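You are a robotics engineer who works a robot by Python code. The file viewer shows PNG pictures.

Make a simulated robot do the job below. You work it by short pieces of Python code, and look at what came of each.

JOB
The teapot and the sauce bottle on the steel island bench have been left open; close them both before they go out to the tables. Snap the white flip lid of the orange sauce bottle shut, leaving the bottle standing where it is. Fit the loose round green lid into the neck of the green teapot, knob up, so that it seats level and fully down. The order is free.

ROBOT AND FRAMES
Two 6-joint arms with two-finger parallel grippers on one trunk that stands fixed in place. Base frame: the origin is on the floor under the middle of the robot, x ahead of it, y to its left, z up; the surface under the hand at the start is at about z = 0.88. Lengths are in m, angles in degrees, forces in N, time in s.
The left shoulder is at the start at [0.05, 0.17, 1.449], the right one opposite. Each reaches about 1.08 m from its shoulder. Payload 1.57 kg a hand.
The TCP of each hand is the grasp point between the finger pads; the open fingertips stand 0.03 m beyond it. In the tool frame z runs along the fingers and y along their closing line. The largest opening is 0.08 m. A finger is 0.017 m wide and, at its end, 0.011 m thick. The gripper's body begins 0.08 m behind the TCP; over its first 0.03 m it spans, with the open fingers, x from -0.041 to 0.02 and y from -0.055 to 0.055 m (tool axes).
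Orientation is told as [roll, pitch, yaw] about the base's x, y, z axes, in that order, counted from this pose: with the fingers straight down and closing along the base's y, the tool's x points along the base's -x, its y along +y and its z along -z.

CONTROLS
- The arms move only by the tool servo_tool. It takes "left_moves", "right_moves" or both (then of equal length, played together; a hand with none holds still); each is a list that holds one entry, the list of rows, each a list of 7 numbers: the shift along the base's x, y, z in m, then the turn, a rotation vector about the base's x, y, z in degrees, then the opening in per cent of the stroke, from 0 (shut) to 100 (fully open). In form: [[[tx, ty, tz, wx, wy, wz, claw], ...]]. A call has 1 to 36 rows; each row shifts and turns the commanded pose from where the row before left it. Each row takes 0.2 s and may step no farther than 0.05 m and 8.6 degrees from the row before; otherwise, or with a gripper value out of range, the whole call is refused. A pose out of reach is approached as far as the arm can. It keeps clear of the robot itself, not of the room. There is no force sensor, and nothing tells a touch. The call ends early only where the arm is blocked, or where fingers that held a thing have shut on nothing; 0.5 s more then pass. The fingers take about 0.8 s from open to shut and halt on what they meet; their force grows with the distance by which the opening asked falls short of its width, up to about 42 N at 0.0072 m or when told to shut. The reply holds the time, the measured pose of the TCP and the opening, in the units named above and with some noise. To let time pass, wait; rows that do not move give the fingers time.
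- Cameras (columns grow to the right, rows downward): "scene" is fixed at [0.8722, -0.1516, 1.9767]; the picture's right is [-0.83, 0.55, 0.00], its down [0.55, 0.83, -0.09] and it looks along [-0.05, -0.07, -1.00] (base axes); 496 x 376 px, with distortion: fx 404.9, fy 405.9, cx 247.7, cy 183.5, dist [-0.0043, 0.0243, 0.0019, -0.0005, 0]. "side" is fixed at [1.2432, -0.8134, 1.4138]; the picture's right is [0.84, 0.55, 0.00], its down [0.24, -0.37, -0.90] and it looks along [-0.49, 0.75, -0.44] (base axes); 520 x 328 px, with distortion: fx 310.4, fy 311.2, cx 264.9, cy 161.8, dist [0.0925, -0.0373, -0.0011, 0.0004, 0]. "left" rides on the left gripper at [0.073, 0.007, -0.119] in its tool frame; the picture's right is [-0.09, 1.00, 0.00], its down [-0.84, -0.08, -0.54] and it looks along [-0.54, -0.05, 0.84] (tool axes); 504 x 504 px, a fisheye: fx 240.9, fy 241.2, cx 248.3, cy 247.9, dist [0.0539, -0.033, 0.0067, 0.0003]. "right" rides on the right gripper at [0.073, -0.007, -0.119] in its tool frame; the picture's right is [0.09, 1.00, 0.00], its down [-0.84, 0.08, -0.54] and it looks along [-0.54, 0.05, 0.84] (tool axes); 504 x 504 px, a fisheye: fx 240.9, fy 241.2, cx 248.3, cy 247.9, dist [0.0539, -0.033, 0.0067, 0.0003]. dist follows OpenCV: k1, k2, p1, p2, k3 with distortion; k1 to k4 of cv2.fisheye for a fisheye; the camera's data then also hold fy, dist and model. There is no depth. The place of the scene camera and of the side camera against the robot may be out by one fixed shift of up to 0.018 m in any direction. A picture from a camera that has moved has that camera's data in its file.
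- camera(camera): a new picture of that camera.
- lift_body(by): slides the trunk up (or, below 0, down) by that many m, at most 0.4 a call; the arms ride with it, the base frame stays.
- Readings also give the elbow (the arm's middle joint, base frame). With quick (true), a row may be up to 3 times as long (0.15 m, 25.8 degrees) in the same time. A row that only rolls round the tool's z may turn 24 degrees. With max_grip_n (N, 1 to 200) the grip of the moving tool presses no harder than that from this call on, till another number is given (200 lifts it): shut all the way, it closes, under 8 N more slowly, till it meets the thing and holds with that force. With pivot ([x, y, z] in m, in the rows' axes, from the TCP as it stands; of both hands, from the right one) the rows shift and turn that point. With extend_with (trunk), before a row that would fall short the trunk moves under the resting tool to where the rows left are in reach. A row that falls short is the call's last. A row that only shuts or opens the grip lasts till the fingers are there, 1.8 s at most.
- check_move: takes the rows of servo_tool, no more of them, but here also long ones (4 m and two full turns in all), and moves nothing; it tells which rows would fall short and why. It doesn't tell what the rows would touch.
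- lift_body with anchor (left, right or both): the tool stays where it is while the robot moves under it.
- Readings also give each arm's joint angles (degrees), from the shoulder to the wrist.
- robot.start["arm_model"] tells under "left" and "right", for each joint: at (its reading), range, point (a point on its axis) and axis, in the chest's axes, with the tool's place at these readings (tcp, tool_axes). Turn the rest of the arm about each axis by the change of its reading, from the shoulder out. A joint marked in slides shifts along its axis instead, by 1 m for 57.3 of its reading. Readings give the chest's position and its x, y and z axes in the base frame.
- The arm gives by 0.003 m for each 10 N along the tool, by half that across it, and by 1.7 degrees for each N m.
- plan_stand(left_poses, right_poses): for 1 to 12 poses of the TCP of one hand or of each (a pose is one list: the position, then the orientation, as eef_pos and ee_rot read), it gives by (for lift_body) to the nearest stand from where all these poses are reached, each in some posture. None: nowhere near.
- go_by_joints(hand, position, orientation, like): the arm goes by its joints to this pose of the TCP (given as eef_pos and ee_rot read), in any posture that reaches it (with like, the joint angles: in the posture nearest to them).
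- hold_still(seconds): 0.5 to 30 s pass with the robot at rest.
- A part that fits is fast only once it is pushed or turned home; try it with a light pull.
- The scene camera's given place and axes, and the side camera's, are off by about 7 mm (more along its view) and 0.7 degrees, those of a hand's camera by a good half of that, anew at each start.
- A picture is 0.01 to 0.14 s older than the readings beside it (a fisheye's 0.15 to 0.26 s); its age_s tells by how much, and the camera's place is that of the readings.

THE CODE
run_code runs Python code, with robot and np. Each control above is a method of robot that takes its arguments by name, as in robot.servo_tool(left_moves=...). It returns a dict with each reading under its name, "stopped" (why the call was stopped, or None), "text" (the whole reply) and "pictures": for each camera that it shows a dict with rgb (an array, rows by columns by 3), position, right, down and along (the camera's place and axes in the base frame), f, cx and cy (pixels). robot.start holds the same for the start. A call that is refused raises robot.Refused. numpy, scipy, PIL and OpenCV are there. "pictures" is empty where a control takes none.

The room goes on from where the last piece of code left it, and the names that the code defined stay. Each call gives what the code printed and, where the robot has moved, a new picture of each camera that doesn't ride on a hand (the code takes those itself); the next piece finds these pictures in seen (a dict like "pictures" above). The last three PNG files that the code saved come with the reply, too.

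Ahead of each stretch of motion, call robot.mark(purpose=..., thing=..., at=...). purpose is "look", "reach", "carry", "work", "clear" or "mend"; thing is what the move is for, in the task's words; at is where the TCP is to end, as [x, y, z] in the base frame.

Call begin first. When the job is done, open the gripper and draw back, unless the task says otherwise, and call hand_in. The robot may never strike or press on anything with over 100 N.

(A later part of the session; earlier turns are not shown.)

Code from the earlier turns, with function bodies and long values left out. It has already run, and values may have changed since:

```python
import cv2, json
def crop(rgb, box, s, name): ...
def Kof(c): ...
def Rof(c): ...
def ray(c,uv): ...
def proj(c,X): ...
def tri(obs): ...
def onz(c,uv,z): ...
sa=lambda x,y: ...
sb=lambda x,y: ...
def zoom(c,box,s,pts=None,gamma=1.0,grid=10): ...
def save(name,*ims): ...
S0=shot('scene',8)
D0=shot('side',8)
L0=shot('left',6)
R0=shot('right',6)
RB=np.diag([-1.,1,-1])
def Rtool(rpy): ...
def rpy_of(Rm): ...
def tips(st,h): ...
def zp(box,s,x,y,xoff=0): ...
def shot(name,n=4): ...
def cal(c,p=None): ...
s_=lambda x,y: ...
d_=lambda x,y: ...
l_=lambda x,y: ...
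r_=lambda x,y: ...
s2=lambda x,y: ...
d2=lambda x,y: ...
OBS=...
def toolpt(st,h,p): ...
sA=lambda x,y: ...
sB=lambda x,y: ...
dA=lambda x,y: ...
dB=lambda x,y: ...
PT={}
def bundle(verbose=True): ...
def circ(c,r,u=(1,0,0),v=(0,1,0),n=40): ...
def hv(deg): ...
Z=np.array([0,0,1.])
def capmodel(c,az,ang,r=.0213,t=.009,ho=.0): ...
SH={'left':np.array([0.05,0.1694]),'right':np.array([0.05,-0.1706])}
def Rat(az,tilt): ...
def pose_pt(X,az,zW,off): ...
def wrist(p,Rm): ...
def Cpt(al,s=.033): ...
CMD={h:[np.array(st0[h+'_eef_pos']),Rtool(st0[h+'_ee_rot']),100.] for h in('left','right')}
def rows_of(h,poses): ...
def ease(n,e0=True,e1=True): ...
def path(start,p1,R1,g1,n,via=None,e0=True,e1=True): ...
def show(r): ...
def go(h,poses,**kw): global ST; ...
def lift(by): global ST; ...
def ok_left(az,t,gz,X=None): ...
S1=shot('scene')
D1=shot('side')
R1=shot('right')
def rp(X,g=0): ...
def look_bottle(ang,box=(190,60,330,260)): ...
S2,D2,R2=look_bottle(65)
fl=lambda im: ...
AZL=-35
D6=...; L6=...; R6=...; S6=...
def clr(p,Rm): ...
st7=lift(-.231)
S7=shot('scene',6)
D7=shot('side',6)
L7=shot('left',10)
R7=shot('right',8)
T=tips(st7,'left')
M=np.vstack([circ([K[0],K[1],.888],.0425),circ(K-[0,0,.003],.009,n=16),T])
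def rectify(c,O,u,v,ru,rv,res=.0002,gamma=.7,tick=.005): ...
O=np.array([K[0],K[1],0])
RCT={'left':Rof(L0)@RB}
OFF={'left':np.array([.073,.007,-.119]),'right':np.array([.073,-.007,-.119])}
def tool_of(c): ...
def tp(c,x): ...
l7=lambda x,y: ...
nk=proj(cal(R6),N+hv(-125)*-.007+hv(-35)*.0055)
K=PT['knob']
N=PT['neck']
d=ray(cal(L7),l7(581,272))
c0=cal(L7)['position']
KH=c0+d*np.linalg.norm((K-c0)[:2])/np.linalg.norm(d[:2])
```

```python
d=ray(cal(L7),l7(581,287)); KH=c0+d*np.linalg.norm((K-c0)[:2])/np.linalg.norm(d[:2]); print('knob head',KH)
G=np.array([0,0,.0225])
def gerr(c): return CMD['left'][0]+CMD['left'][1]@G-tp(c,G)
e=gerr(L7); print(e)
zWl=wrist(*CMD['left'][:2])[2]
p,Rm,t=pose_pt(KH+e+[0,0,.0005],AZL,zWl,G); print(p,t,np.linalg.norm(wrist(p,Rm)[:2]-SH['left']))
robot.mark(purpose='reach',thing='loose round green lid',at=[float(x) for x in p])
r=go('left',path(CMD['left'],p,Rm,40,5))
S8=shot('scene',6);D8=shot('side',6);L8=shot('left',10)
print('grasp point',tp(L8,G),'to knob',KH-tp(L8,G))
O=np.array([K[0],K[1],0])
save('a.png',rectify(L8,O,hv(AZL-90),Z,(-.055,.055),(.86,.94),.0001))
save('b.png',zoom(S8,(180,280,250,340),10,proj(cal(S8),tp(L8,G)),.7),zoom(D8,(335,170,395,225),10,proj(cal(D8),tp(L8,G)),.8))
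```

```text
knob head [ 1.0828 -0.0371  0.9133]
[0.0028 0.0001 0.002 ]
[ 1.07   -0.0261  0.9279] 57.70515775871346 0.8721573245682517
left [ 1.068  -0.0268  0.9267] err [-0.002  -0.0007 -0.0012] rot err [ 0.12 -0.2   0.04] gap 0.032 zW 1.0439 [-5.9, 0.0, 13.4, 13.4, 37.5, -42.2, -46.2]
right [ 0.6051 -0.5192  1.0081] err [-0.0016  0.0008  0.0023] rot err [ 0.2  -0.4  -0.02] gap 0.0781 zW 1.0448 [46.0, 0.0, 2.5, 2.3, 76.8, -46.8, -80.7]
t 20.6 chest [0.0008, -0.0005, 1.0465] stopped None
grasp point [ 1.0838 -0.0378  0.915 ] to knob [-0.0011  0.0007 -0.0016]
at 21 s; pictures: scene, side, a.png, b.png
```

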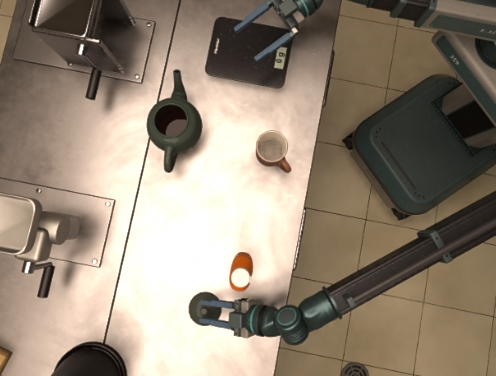

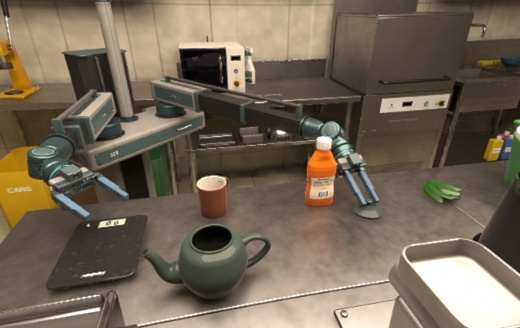

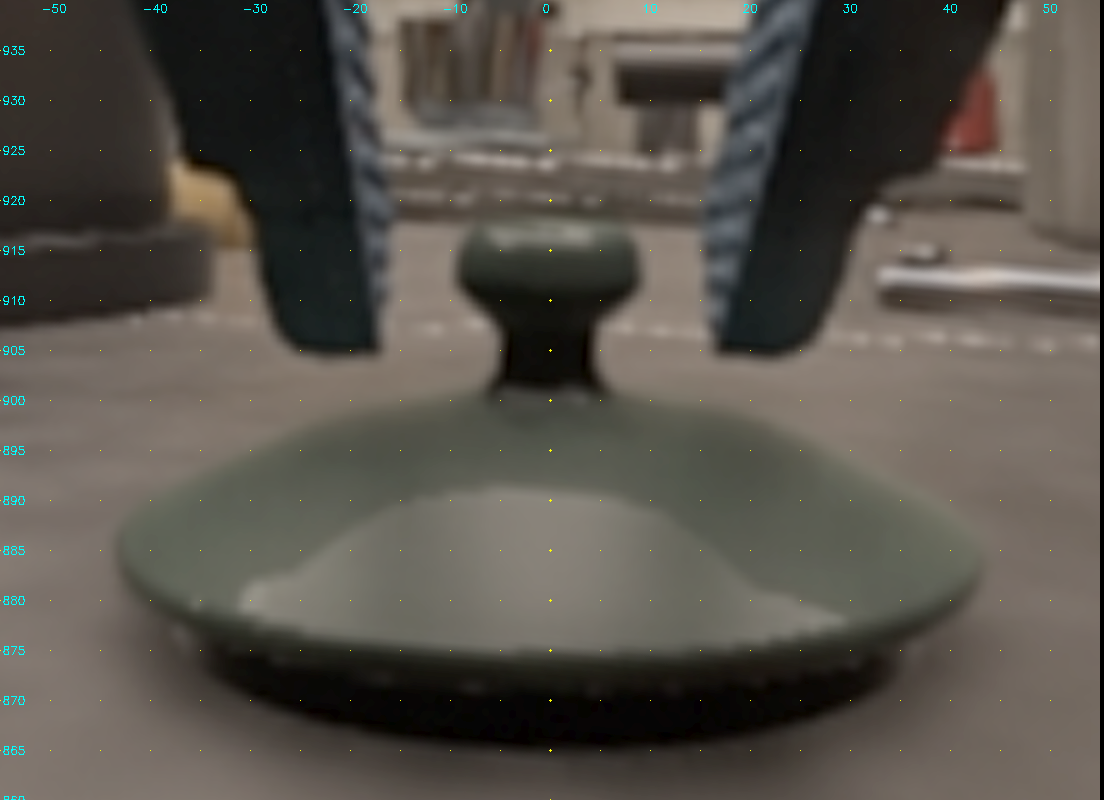

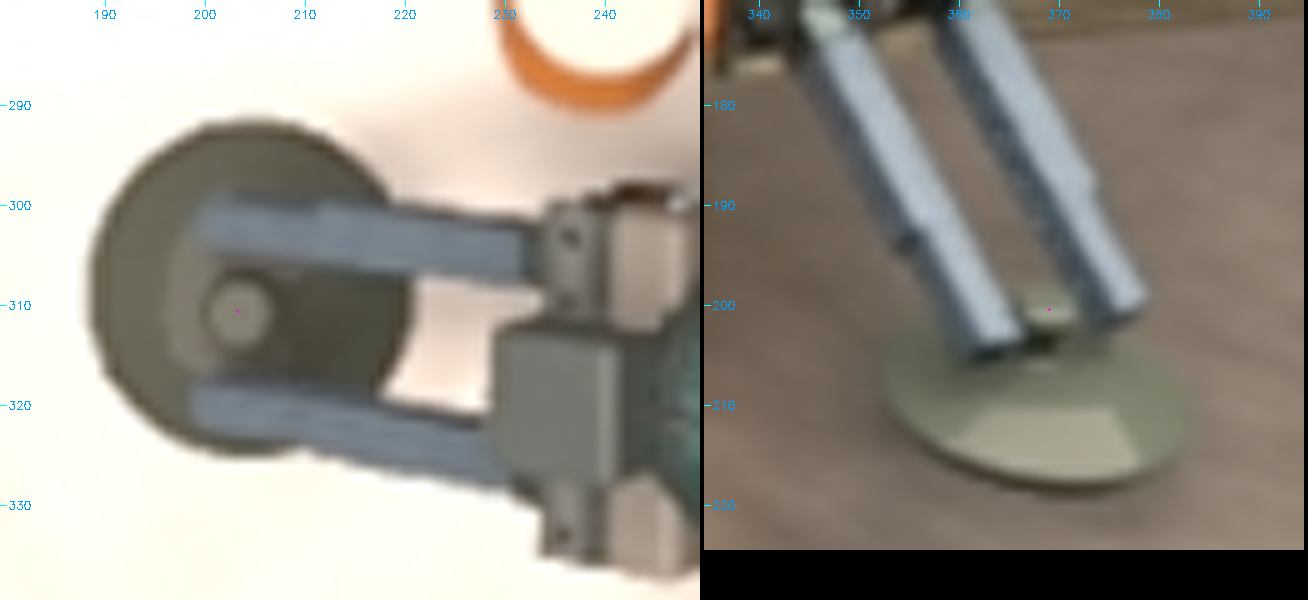

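```python
p,Rm,_=CMD['left']
r=go('left',[[p,Rm,0]],max_grip_n=20)
S9=shot('scene',8);D9=shot('side',8);L9=shot('left',10)
print('grasp point',tp(L9,G),rpy_of(tool_of(L9)[1]))
save('a.png',rectify(L9,O,hv(AZL-90),Z,(-.055,.055),(.86,.94),.0001))
Or=O+[0,0,.885]
save('b.png',rectify(S9,Or,hv(-125),hv(-35),(-.06,.06),(-.06,.06),.0002),rectify(D9,Or,hv(-125),hv(-35),(-.06,.06),(-.06,.06),.0002))
```

```text
left [ 1.0683 -0.0272  0.9265] err [-0.0017 -0.0011 -0.0014] rot err [ 0.12 -0.2   0.04] gap 0.0188 zW 1.0437 [-6.0, 0.0, 13.4, 13.4, 37.4, -42.2, -46.1]
right [ 0.6051 -0.5192  1.0081] err [-0.0016  0.0008  0.0023] rot err [ 0.22 -0.4  -0.02] gap 0.0781 zW 1.0448 [46.0, 0.0, 2.5, 2.3, 76.8, -46.8, -80.7]
t 22.3 chest [0.0008, -0.0004, 1.0465] stopped None
grasp point [ 1.0842 -0.0382  0.9148] [  0.2607 -57.6904 -35.0859]
at 22 s; pictures: scene, side, a.png, b.png
```

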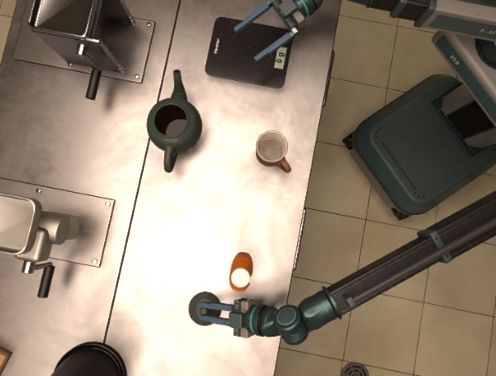

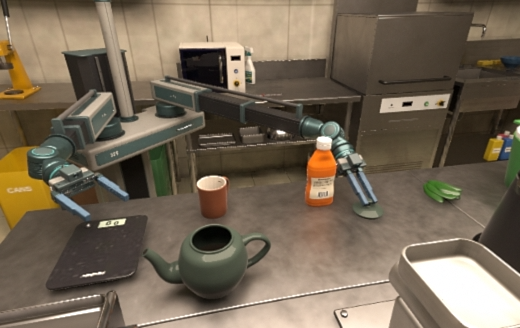

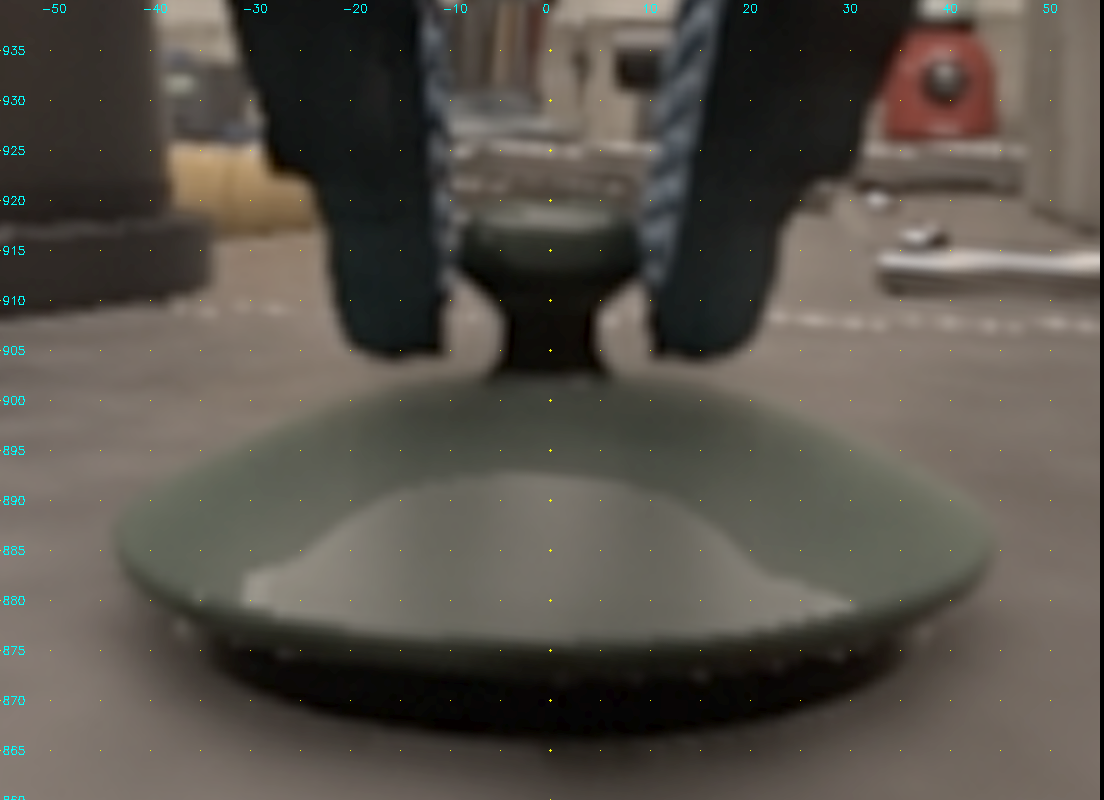

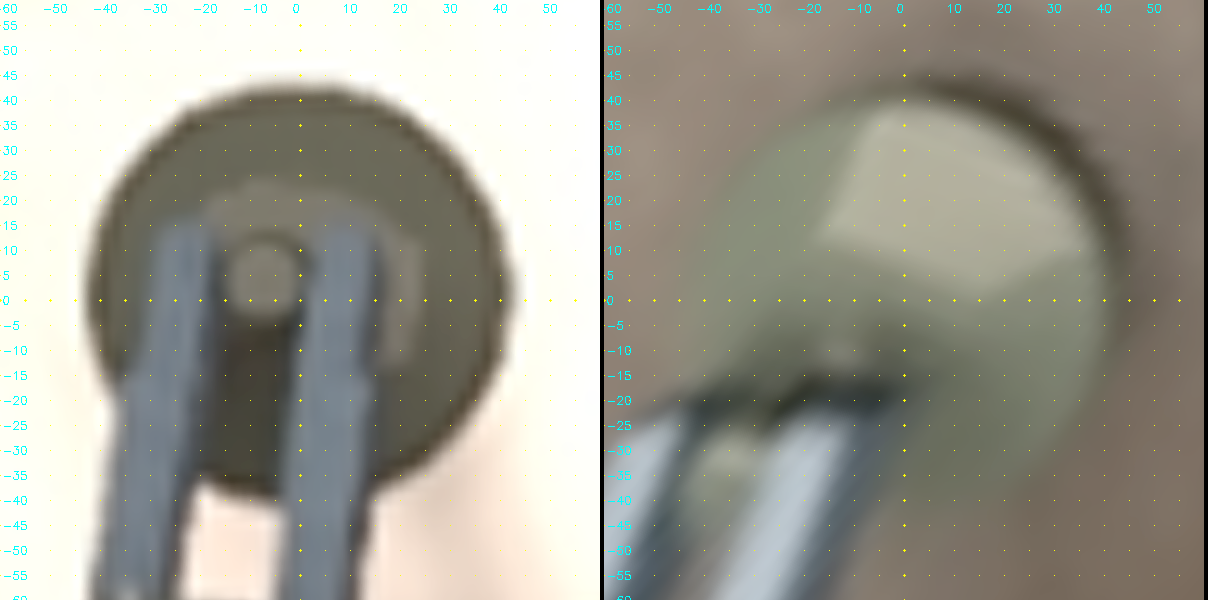

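```python
robot.mark(purpose='carry',thing='loose round green lid',at=[float(x) for x in CMD['left'][0]+[0,0,.21]])
r=lift(.21)
S10=shot('scene',8);D10=shot('side',8);L10=shot('left',10);R10=shot('right',8)
print('grasp point',tp(L10,G),rpy_of(tool_of(L10)[1]),'cam',L10['position'])
save('a.png',fl(zoom(L9,(170,125,330,240),5,None,.7,0)),fl(zoom(L10,(170,125,330,240),5,None,.7,0)))
p9,R9=tool_of(L9); RIM=R9.T@(Or-p9); print(RIM)
save('b.png',rectify(S10,tp(L10,RIM),hv(-125),hv(-35),(-.06,.06),(-.06,.06),.0002),rectify(D10,tp(L10,RIM),hv(-125),hv(-35),(-.06,.06),(-.06,.06),.0002),rectify(R10,tp(L10,RIM),hv(-35),Z,(-.06,.06),(-.06,.06),.0002))
save('c.png',fl(L10['rgb']),fl(R10['rgb']))
```

```text
left [ 1.0686 -0.0265  1.1375] err [-0.0014 -0.0004 -0.0004] rot err [ 0.06 -0.28  0.04] gap 0.0188 zW 1.2544 [-5.9, 0.0, 13.4, 13.4, 37.5, -42.1, -46.3]
right [ 0.605  -0.5198  1.2184] err [-0.0017  0.0002  0.0026] rot err [ 0.22 -0.3   0.08] gap 0.0781 zW 1.2555 [46.0, 0.0, 2.5, 2.3, 76.8, -46.9, -80.7]
t 25.3 chest [0.0029, -0.0017, 1.2557] stopped None
grasp point [ 1.084  -0.0379  1.1242] [  0.1285 -57.7949 -34.9489] cam [0.9578 0.0585 1.1379]
[ 0.0261 -0.0001  0.0369]
at 25 s; pictures: scene, side, a.png, b.png, c.png
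```

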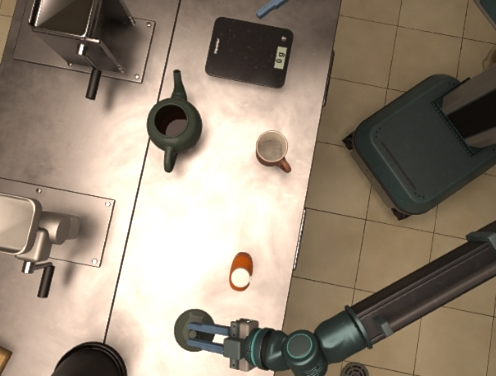

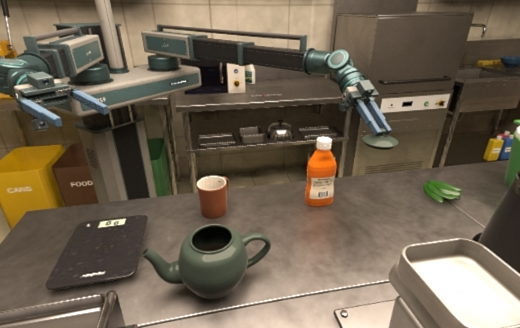

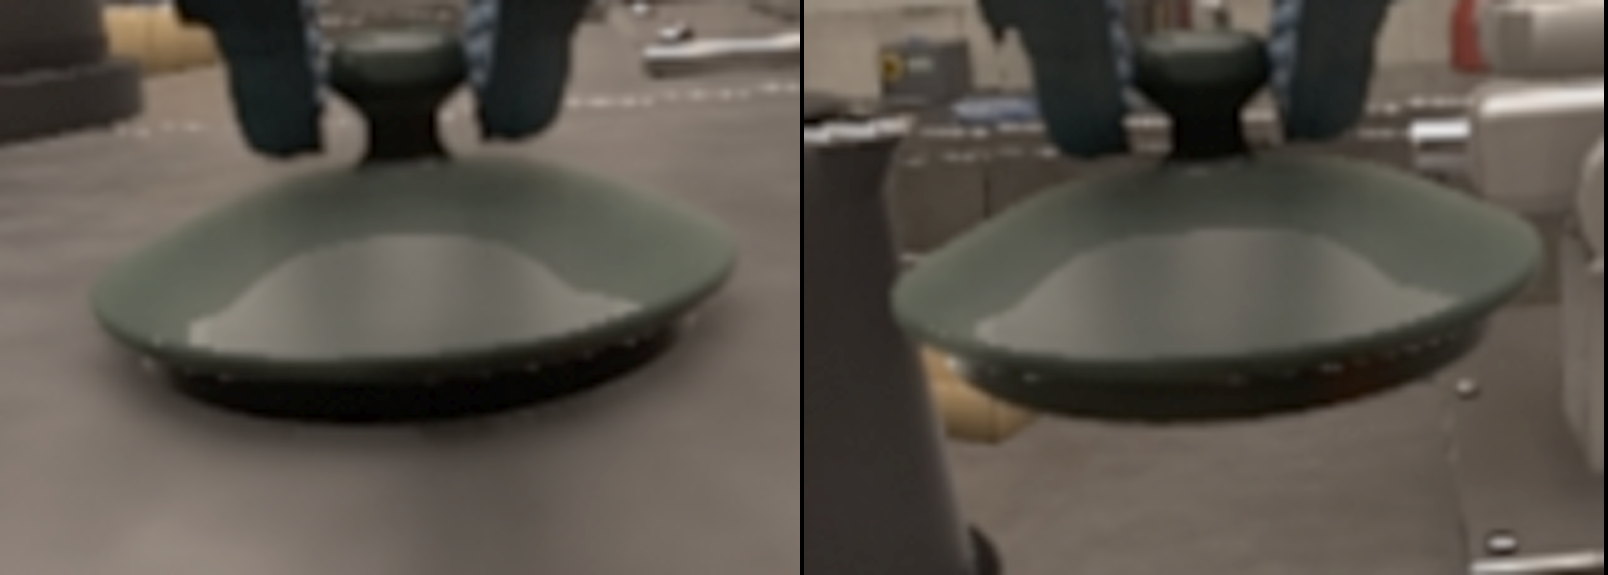

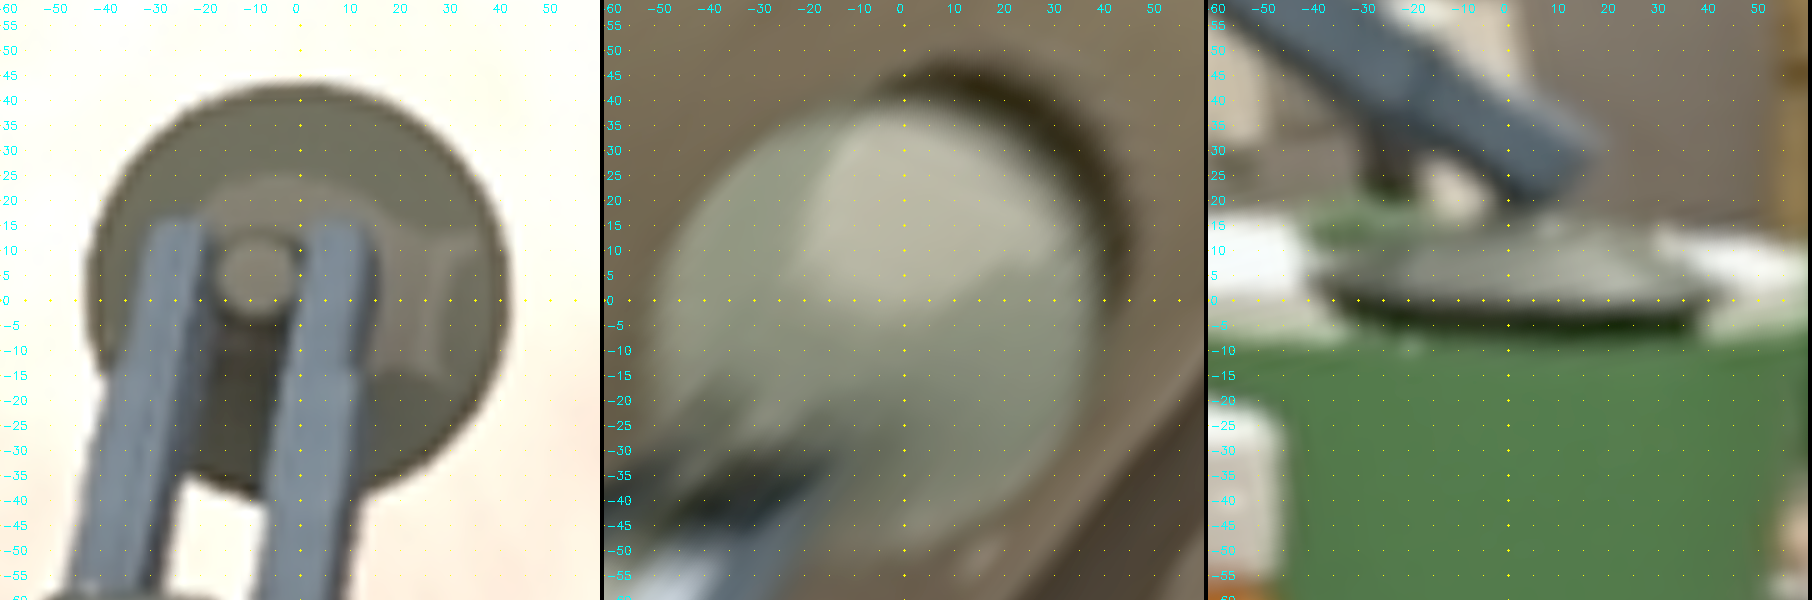

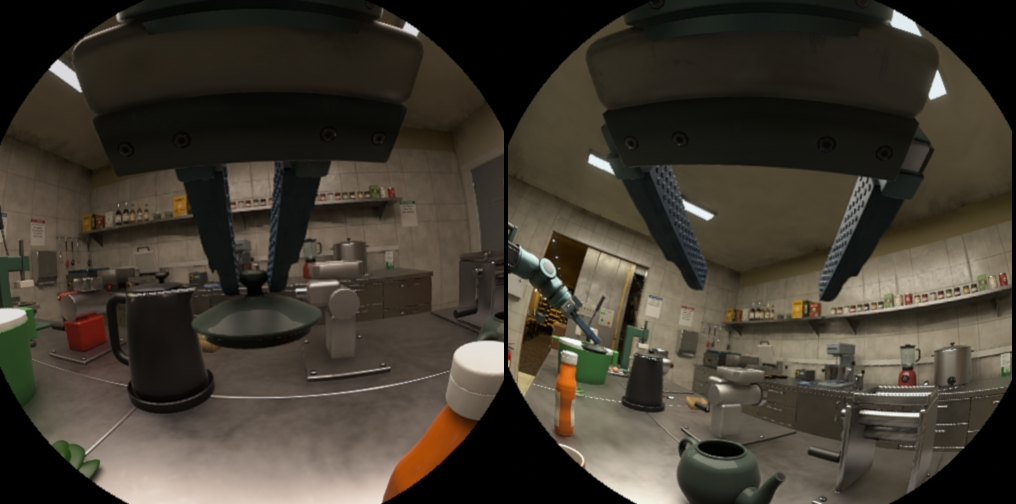

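```python
p,Rm,_=CMD['left']
dxy=N-tp(L10,RIM); dxy[2]=0; print(dxy)
robot.mark(purpose='carry',thing='loose round green lid',at=[float(x) for x in p+dxy])
r=go('left',path(CMD['left'],p+dxy,Rm,0,15))
S11=shot('scene',8);D11=shot('side',8);L11=shot('left',10);R11=shot('right',8)
print('rim',tp(L11,RIM),'neck',N,rpy_of(tool_of(L11)[1]),'cam',L11['position'])
save('a.png',fl(zoom(L8,(170,125,330,240),5,None,.7,0)),fl(zoom(L11,(170,125,330,240),5,None,.7,0)))
save('b.png',rectify(S11,tp(L11,RIM),hv(-125),hv(-35),(-.06,.06),(-.06,.06),.0002),rectify(D11,tp(L11,RIM),hv(-125),hv(-35),(-.06,.06),(-.06,.06),.0002),rectify(R11,tp(L11,RIM),hv(-82),Z,(-.06,.06),(-.06,.06),.0002))
save('c.png',rectify(L11,N,hv(-125),hv(-35),(-.06,.06),(-.06,.06),.0002),rectify(S10,N,hv(-125),hv(-35),(-.06,.06),(-.06,.06),.0002),rectify(R11,N,hv(-125),hv(-35),(-.06,.06),(-.06,.06),.0002))
```

```text
[-0.1957 -0.4281  0.    ]
left [ 0.8736 -0.4534  1.1375] err [-0.0006  0.0008 -0.0004] rot err [ 0.06 -0.28  0.04] gap 0.0188 zW 1.2544 [-37.7, 0.0, 12.8, 12.8, -4.6, -32.2, 5.2]
right [ 0.6048 -0.5202  1.2183] err [-0.0019 -0.0002  0.0025] rot err [ 0.22 -0.3  -0.02] gap 0.0781 zW 1.2554 [46.0, 0.0, 2.5, 2.3, 76.8, -46.8, -80.7]
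t 29.2 chest [0.0021, -0.0023, 1.2563] stopped None
rim [ 0.8873 -0.4652  1.0942] neck [ 0.8869 -0.4651  0.9949] [  0.347  -57.8867 -35.2343] cam [ 0.7626 -0.3696  1.1374]
at 29 s; pictures: scene, side, a.png, b.png, c.png
```

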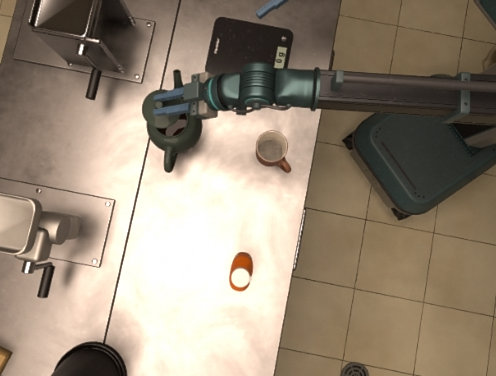

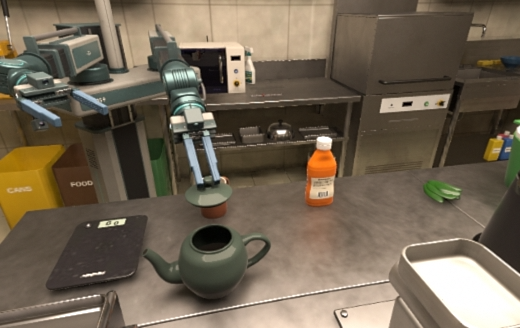

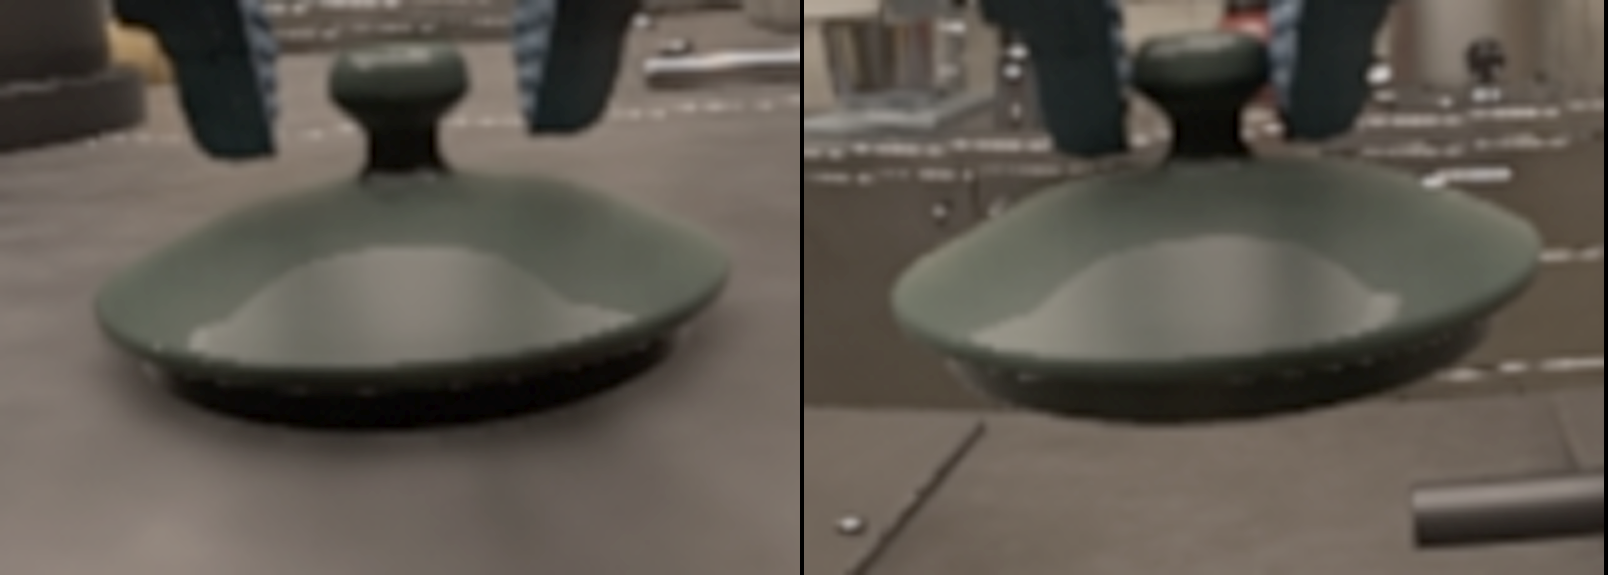

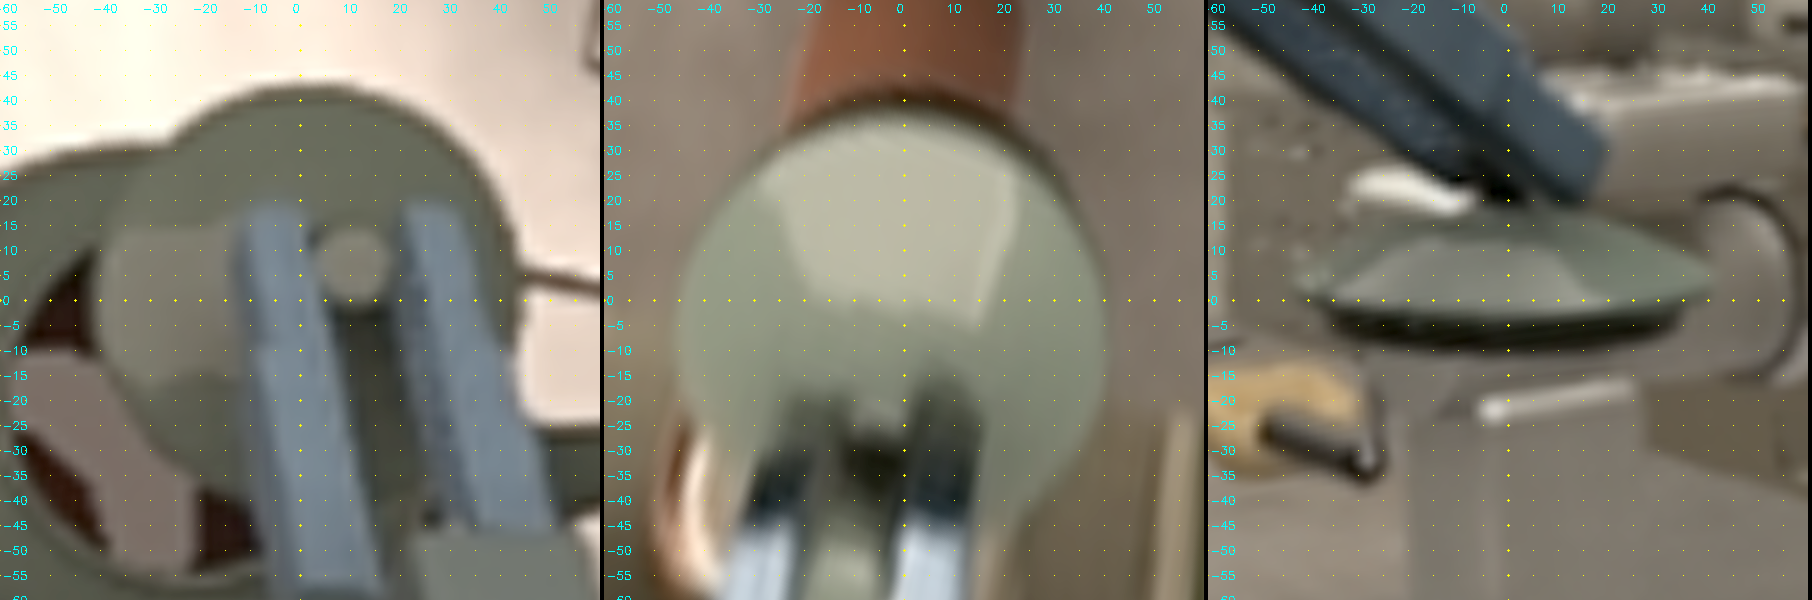

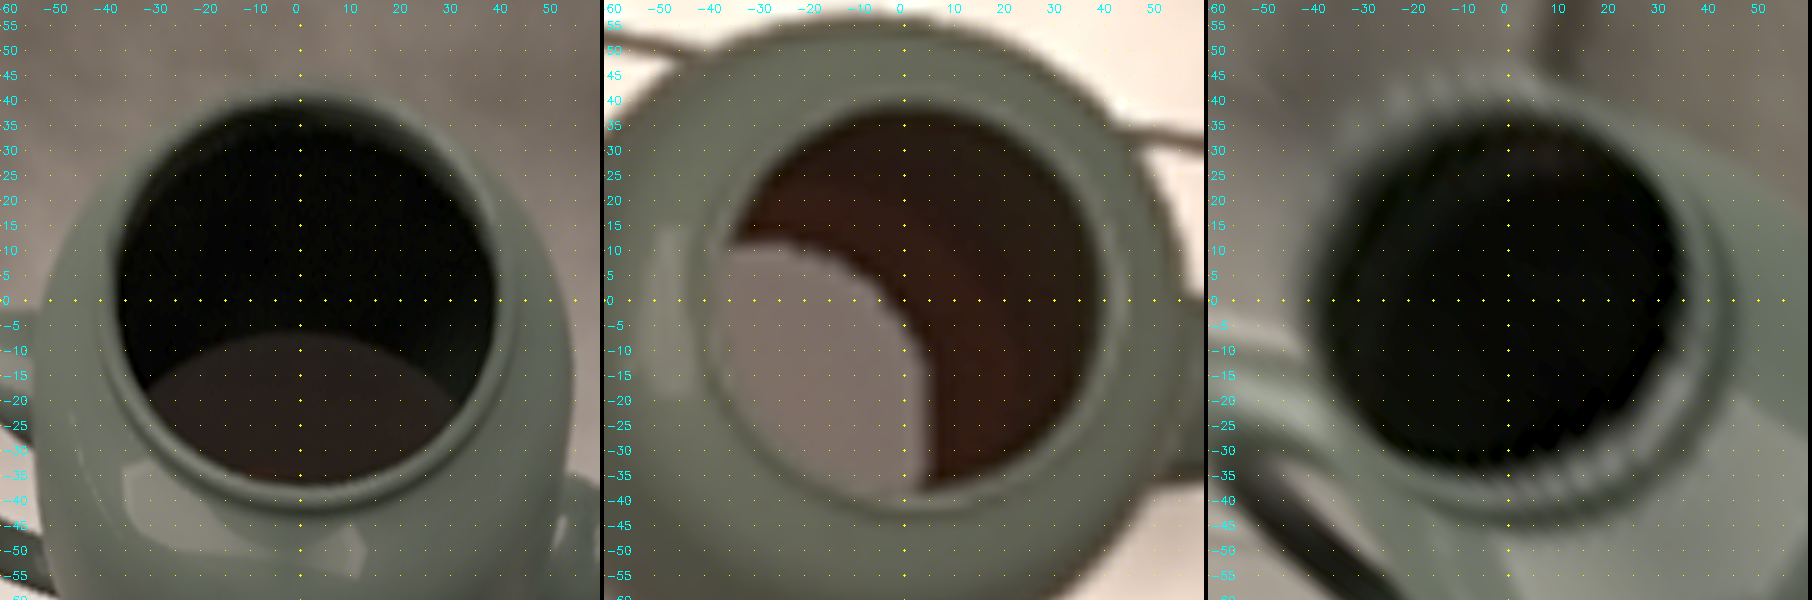

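```python
robot.mark(purpose='carry',thing='loose round green lid',at=[float(x) for x in CMD['left'][0]+[0,0,-.083]])
r=lift(-.083)
def look_pot():
    S=shot('scene',8);D=shot('side',8);Lc=shot('left',10);Rc=shot('right',8); X=tp(Lc,RIM)
    print('rim',X,'neck',N,rpy_of(tool_of(Lc)[1]),'cam',Lc['position'])
    N0=np.array([N[0],N[1],0]); Nz=N0+Z*(X[2]+.001)
    save('a.png',rectify(Lc,N0,hv(-125),Z,(-.06,.06),(.97,1.055),.0001))
    save('b.png',rectify(S,Nz,hv(-125),hv(-35),(-.06,.06),(-.06,.06),.0002),rectify(D,N0,hv(45),Z,(-.06,.06),(.94,1.06),.0002),rectify(Rc,N0,hv(-82),Z,(-.06,.06),(.94,1.06),.0002))
    return S,D,Lc,Rc
S12,D12,L12,R12=look_pot()
```

```text
left [ 0.8721 -0.4541  1.0555] err [-0.0021  0.0001  0.0006] rot err [ 0.12 -0.2   0.04] gap 0.0188 zW 1.1727 [-37.7, 0.0, 12.7, 12.7, -4.6, -32.2, 5.2]
right [ 0.6051 -0.5197  1.136 ] err [-0.0016  0.0003  0.0032] rot err [ 0.24 -0.3   0.08] gap 0.0781 zW 1.1731 [46.0, 0.0, 2.5, 2.3, 76.8, -46.8, -80.7]
t 30.7 chest [0.0013, -0.0017, 1.1737] stopped None
rim [ 0.8879 -0.4647  1.0122] neck [ 0.8869 -0.4651  0.9949] [  0.4091 -57.9297 -35.2168] cam [ 0.763  -0.3692  1.0553]
at 31 s; pictures: scene, side, a.png, b.png
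```

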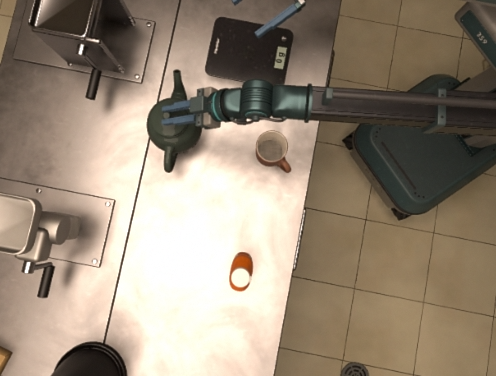

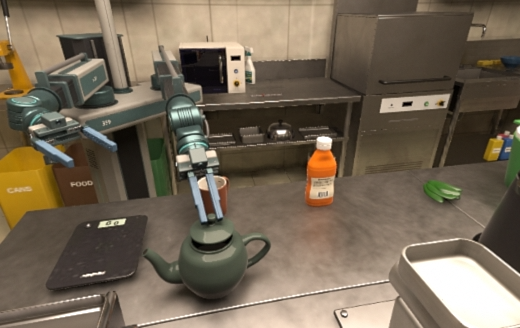

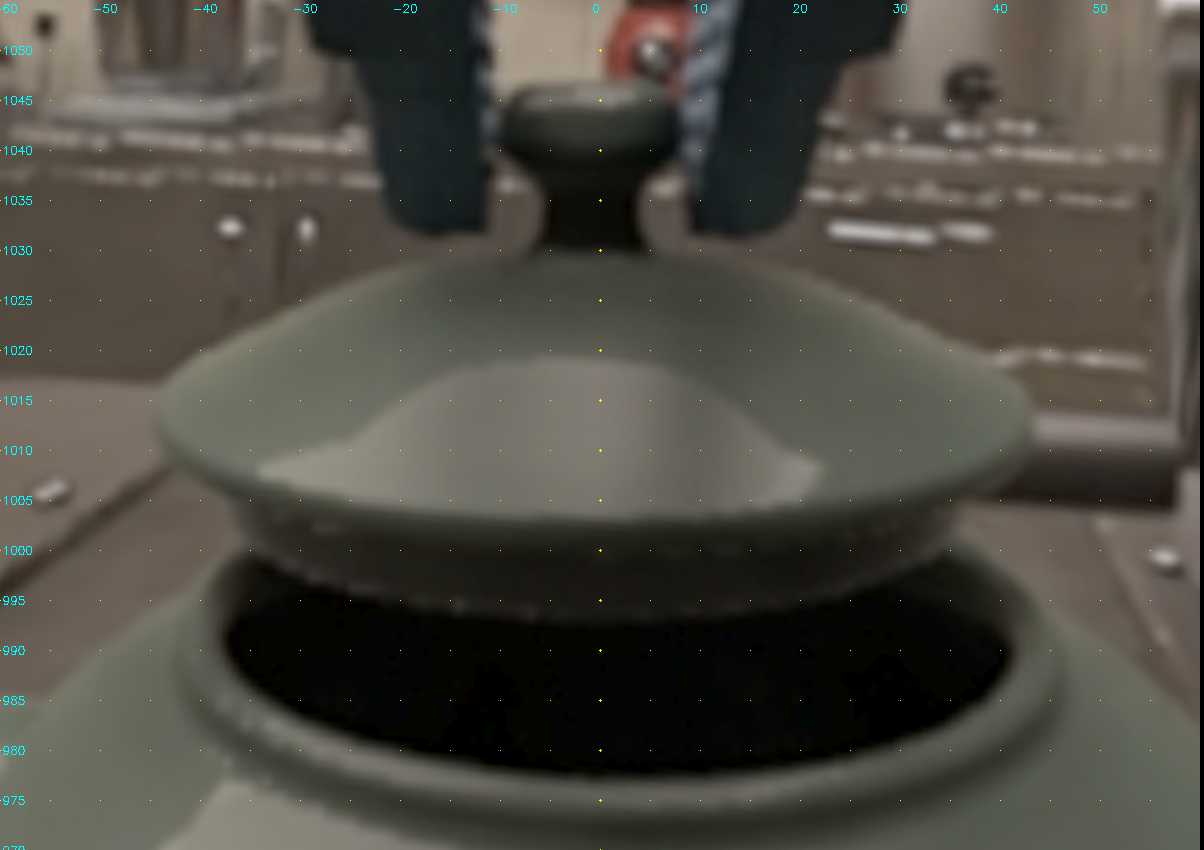

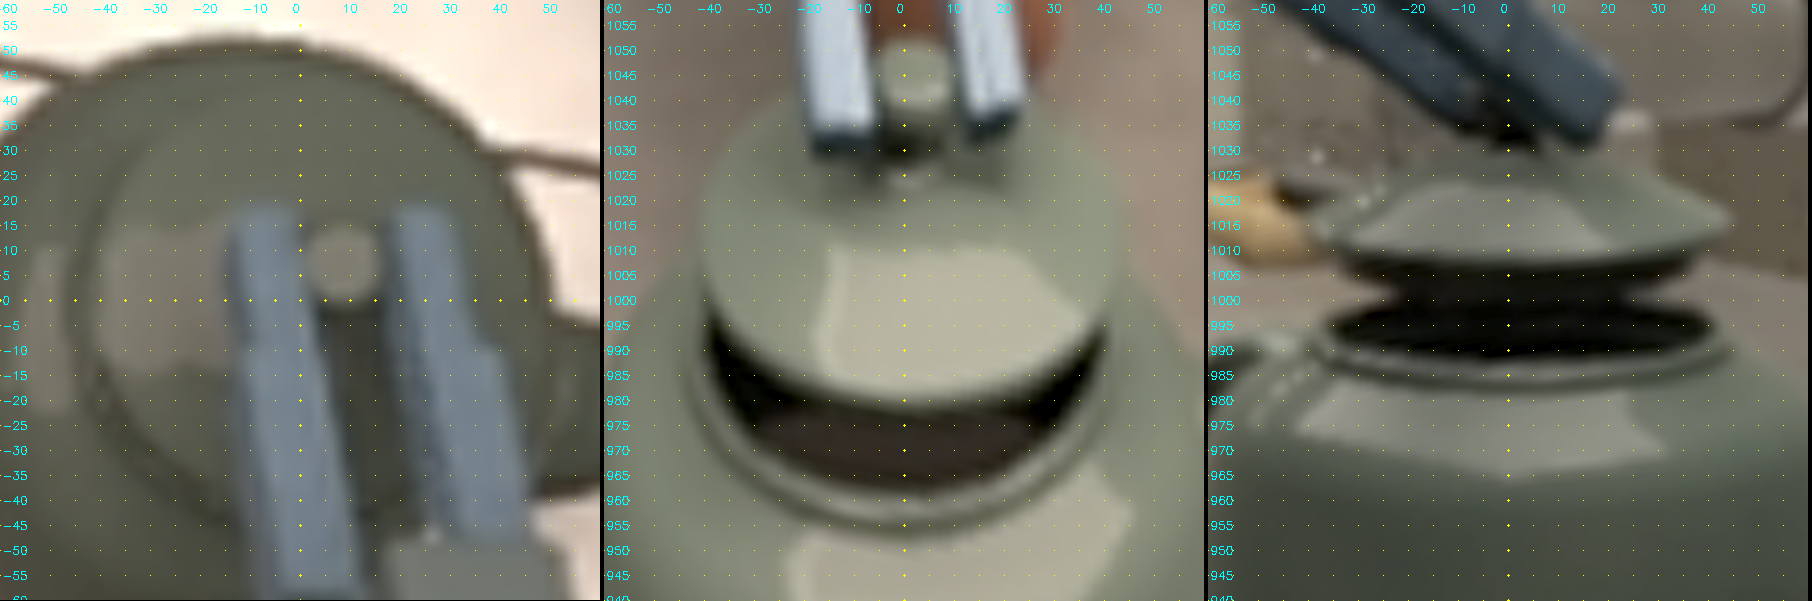

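```python
p,Rm,_=CMD['left']; d=hv(-125)*.0018-hv(-35)*.0004
robot.mark(purpose='carry',thing='loose round green lid',at=[float(x) for x in p+d+[0,0,-.019]])
r=go('left',[[p+d,Rm,0]])
r=lift(-.019)
S13,D13,L13,R13=look_pot()
```

```text
left [ 0.8728 -0.4551  1.055 ] err [-0.0001  0.0004  0.0001] rot err [ 0.22 -0.15  0.12] gap 0.0188 zW 1.1726 [-37.8, 0.0, 12.7, 12.7, -4.7, -32.3, 5.3]
right [ 0.6058 -0.52    1.1355] err [-0.0009  0.      0.0027] rot err [ 0.23 -0.4   0.08] gap 0.0781 zW 1.1722 [45.9, 0.0, 2.5, 2.3, 76.7, -46.8, -80.7]
t 31.6 chest [0.0014, -0.0018, 1.1736] stopped None
left [ 0.8715 -0.456   1.0353] err [-0.0014 -0.0005 -0.0006] rot err [ 0.05 -0.39  0.12] gap 0.0188 zW 1.1519 [-37.8, 0.0, 12.7, 12.7, -4.9, -32.1, 5.4]
right [ 0.6041 -0.5213  1.1165] err [-0.0026 -0.0013  0.0027] rot err [ 0.22 -0.4   0.08] gap 0.0781 zW 1.1532 [46.0, 0.0, 2.5, 2.3, 76.9, -46.9, -80.8]
t 32.5 chest [0.001, -0.0022, 1.1539] stopped None
rim [ 0.8858 -0.466   0.9928] neck [ 0.8869 -0.4651  0.9949] [  0.5915 -57.9852 -35.4993] cam [ 0.761  -0.3703  1.0357]
at 32 s; pictures: scene, side, a.png, b.png
```

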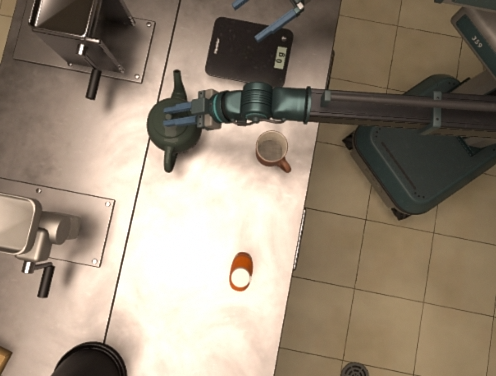

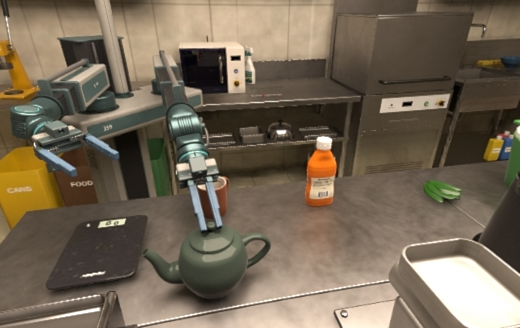

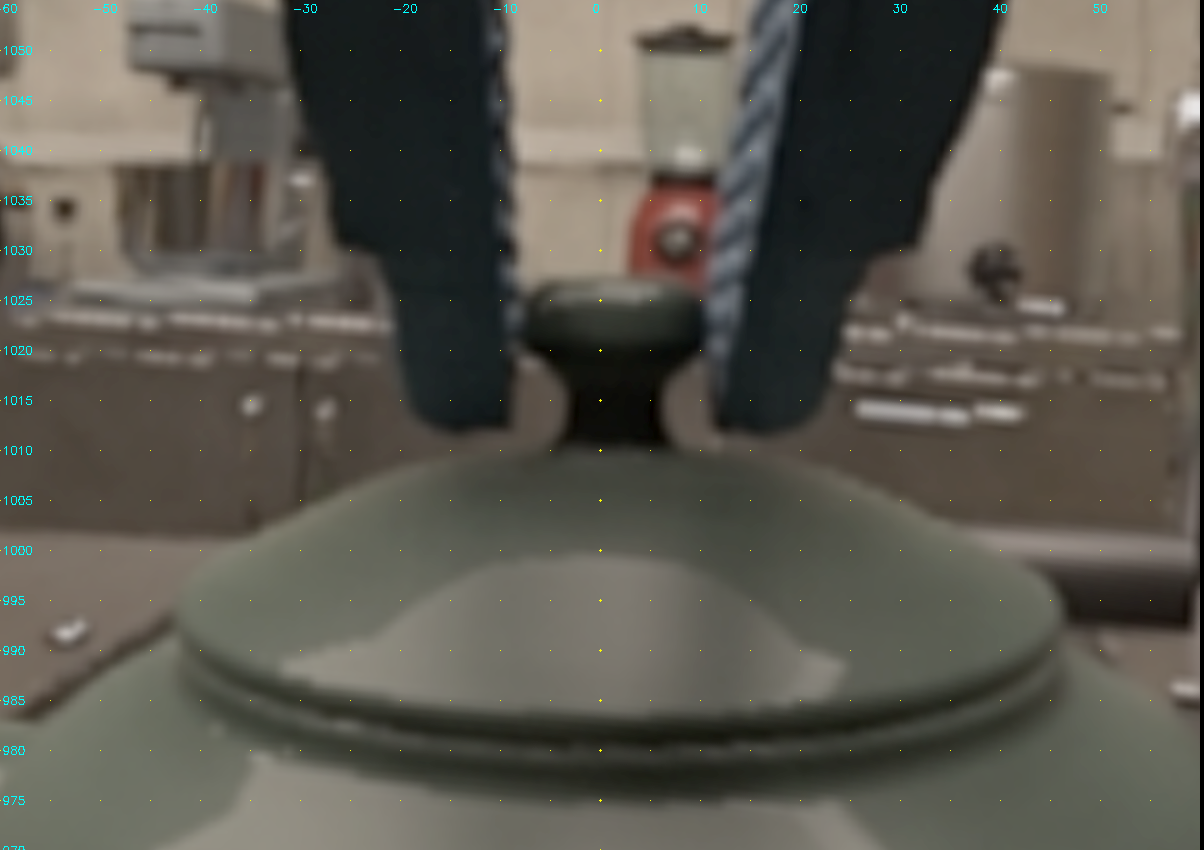

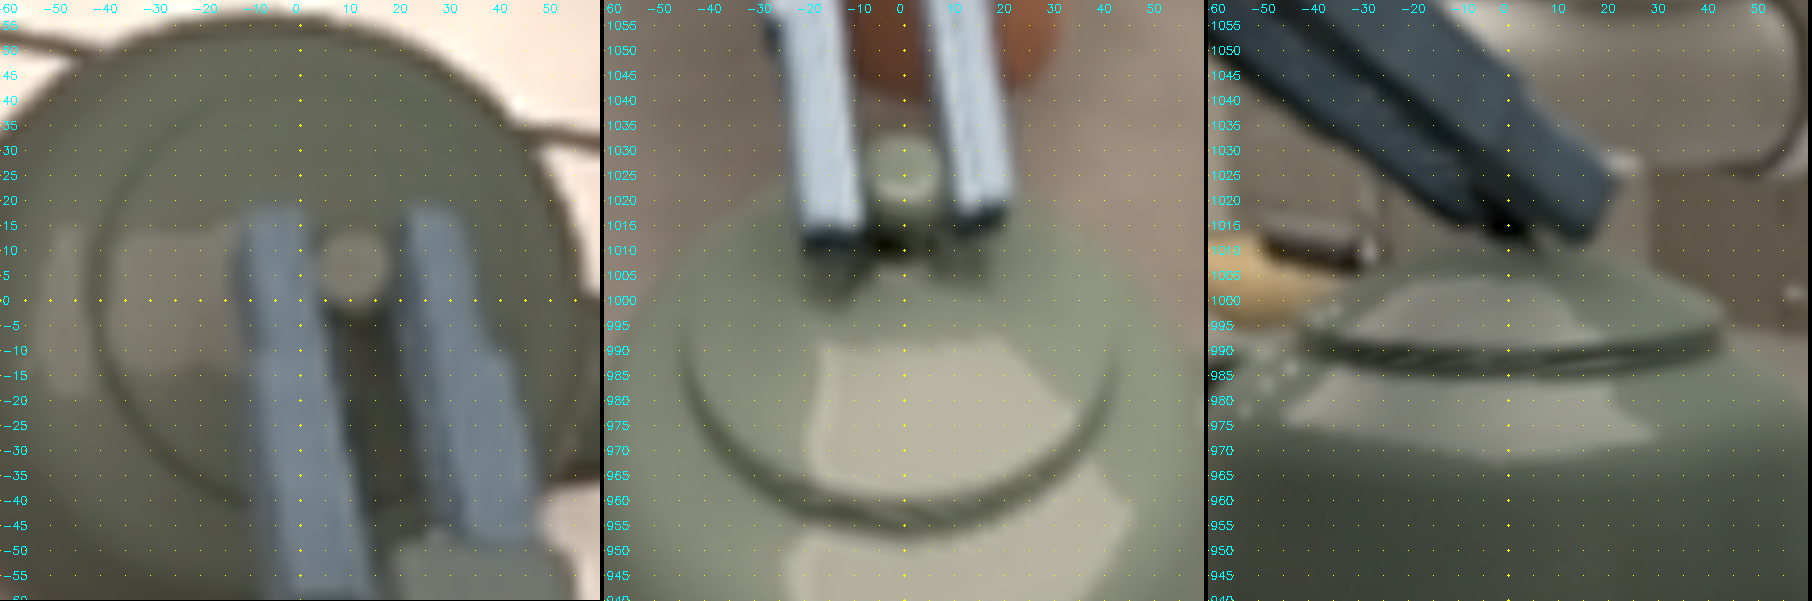

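```python
robot.mark(purpose='work',thing='loose round green lid',at=[float(x) for x in CMD['left'][0]+[0,0,-.004]])
r=lift(-.004)
S14,D14,L14,R14=look_pot()
save('c.png',fl(zoom(L13,(170,110,330,240),5,None,.7,0)),fl(zoom(L14,(170,110,330,240),5,None,.7,0)))
```

```text
left [ 0.8715 -0.4561  1.035 ] err [-0.0014 -0.0006  0.0031] rot err [-0.26 -0.91  0.01] gap 0.0188 zW 1.1496 [-37.8, 0.0, 12.7, 12.7, -4.9, -31.6, 5.4]
right [ 0.6049 -0.5197  1.113 ] err [-0.0018  0.0003  0.0032] rot err [ 0.24 -0.2   0.18] gap 0.0781 zW 1.1504 [46.0, 0.0, 2.5, 2.3, 76.6, -46.9, -80.5]
t 33.2 chest [0.0007, -0.0006, 1.1516] stopped None
rim [ 0.8862 -0.4657  0.9923] neck [ 0.8869 -0.4651  0.9949] [  0.3918 -58.4353 -35.2919] cam [ 0.7612 -0.3698  1.034 ]
at 33 s; pictures: scene, side, a.png, b.png, c.png
```

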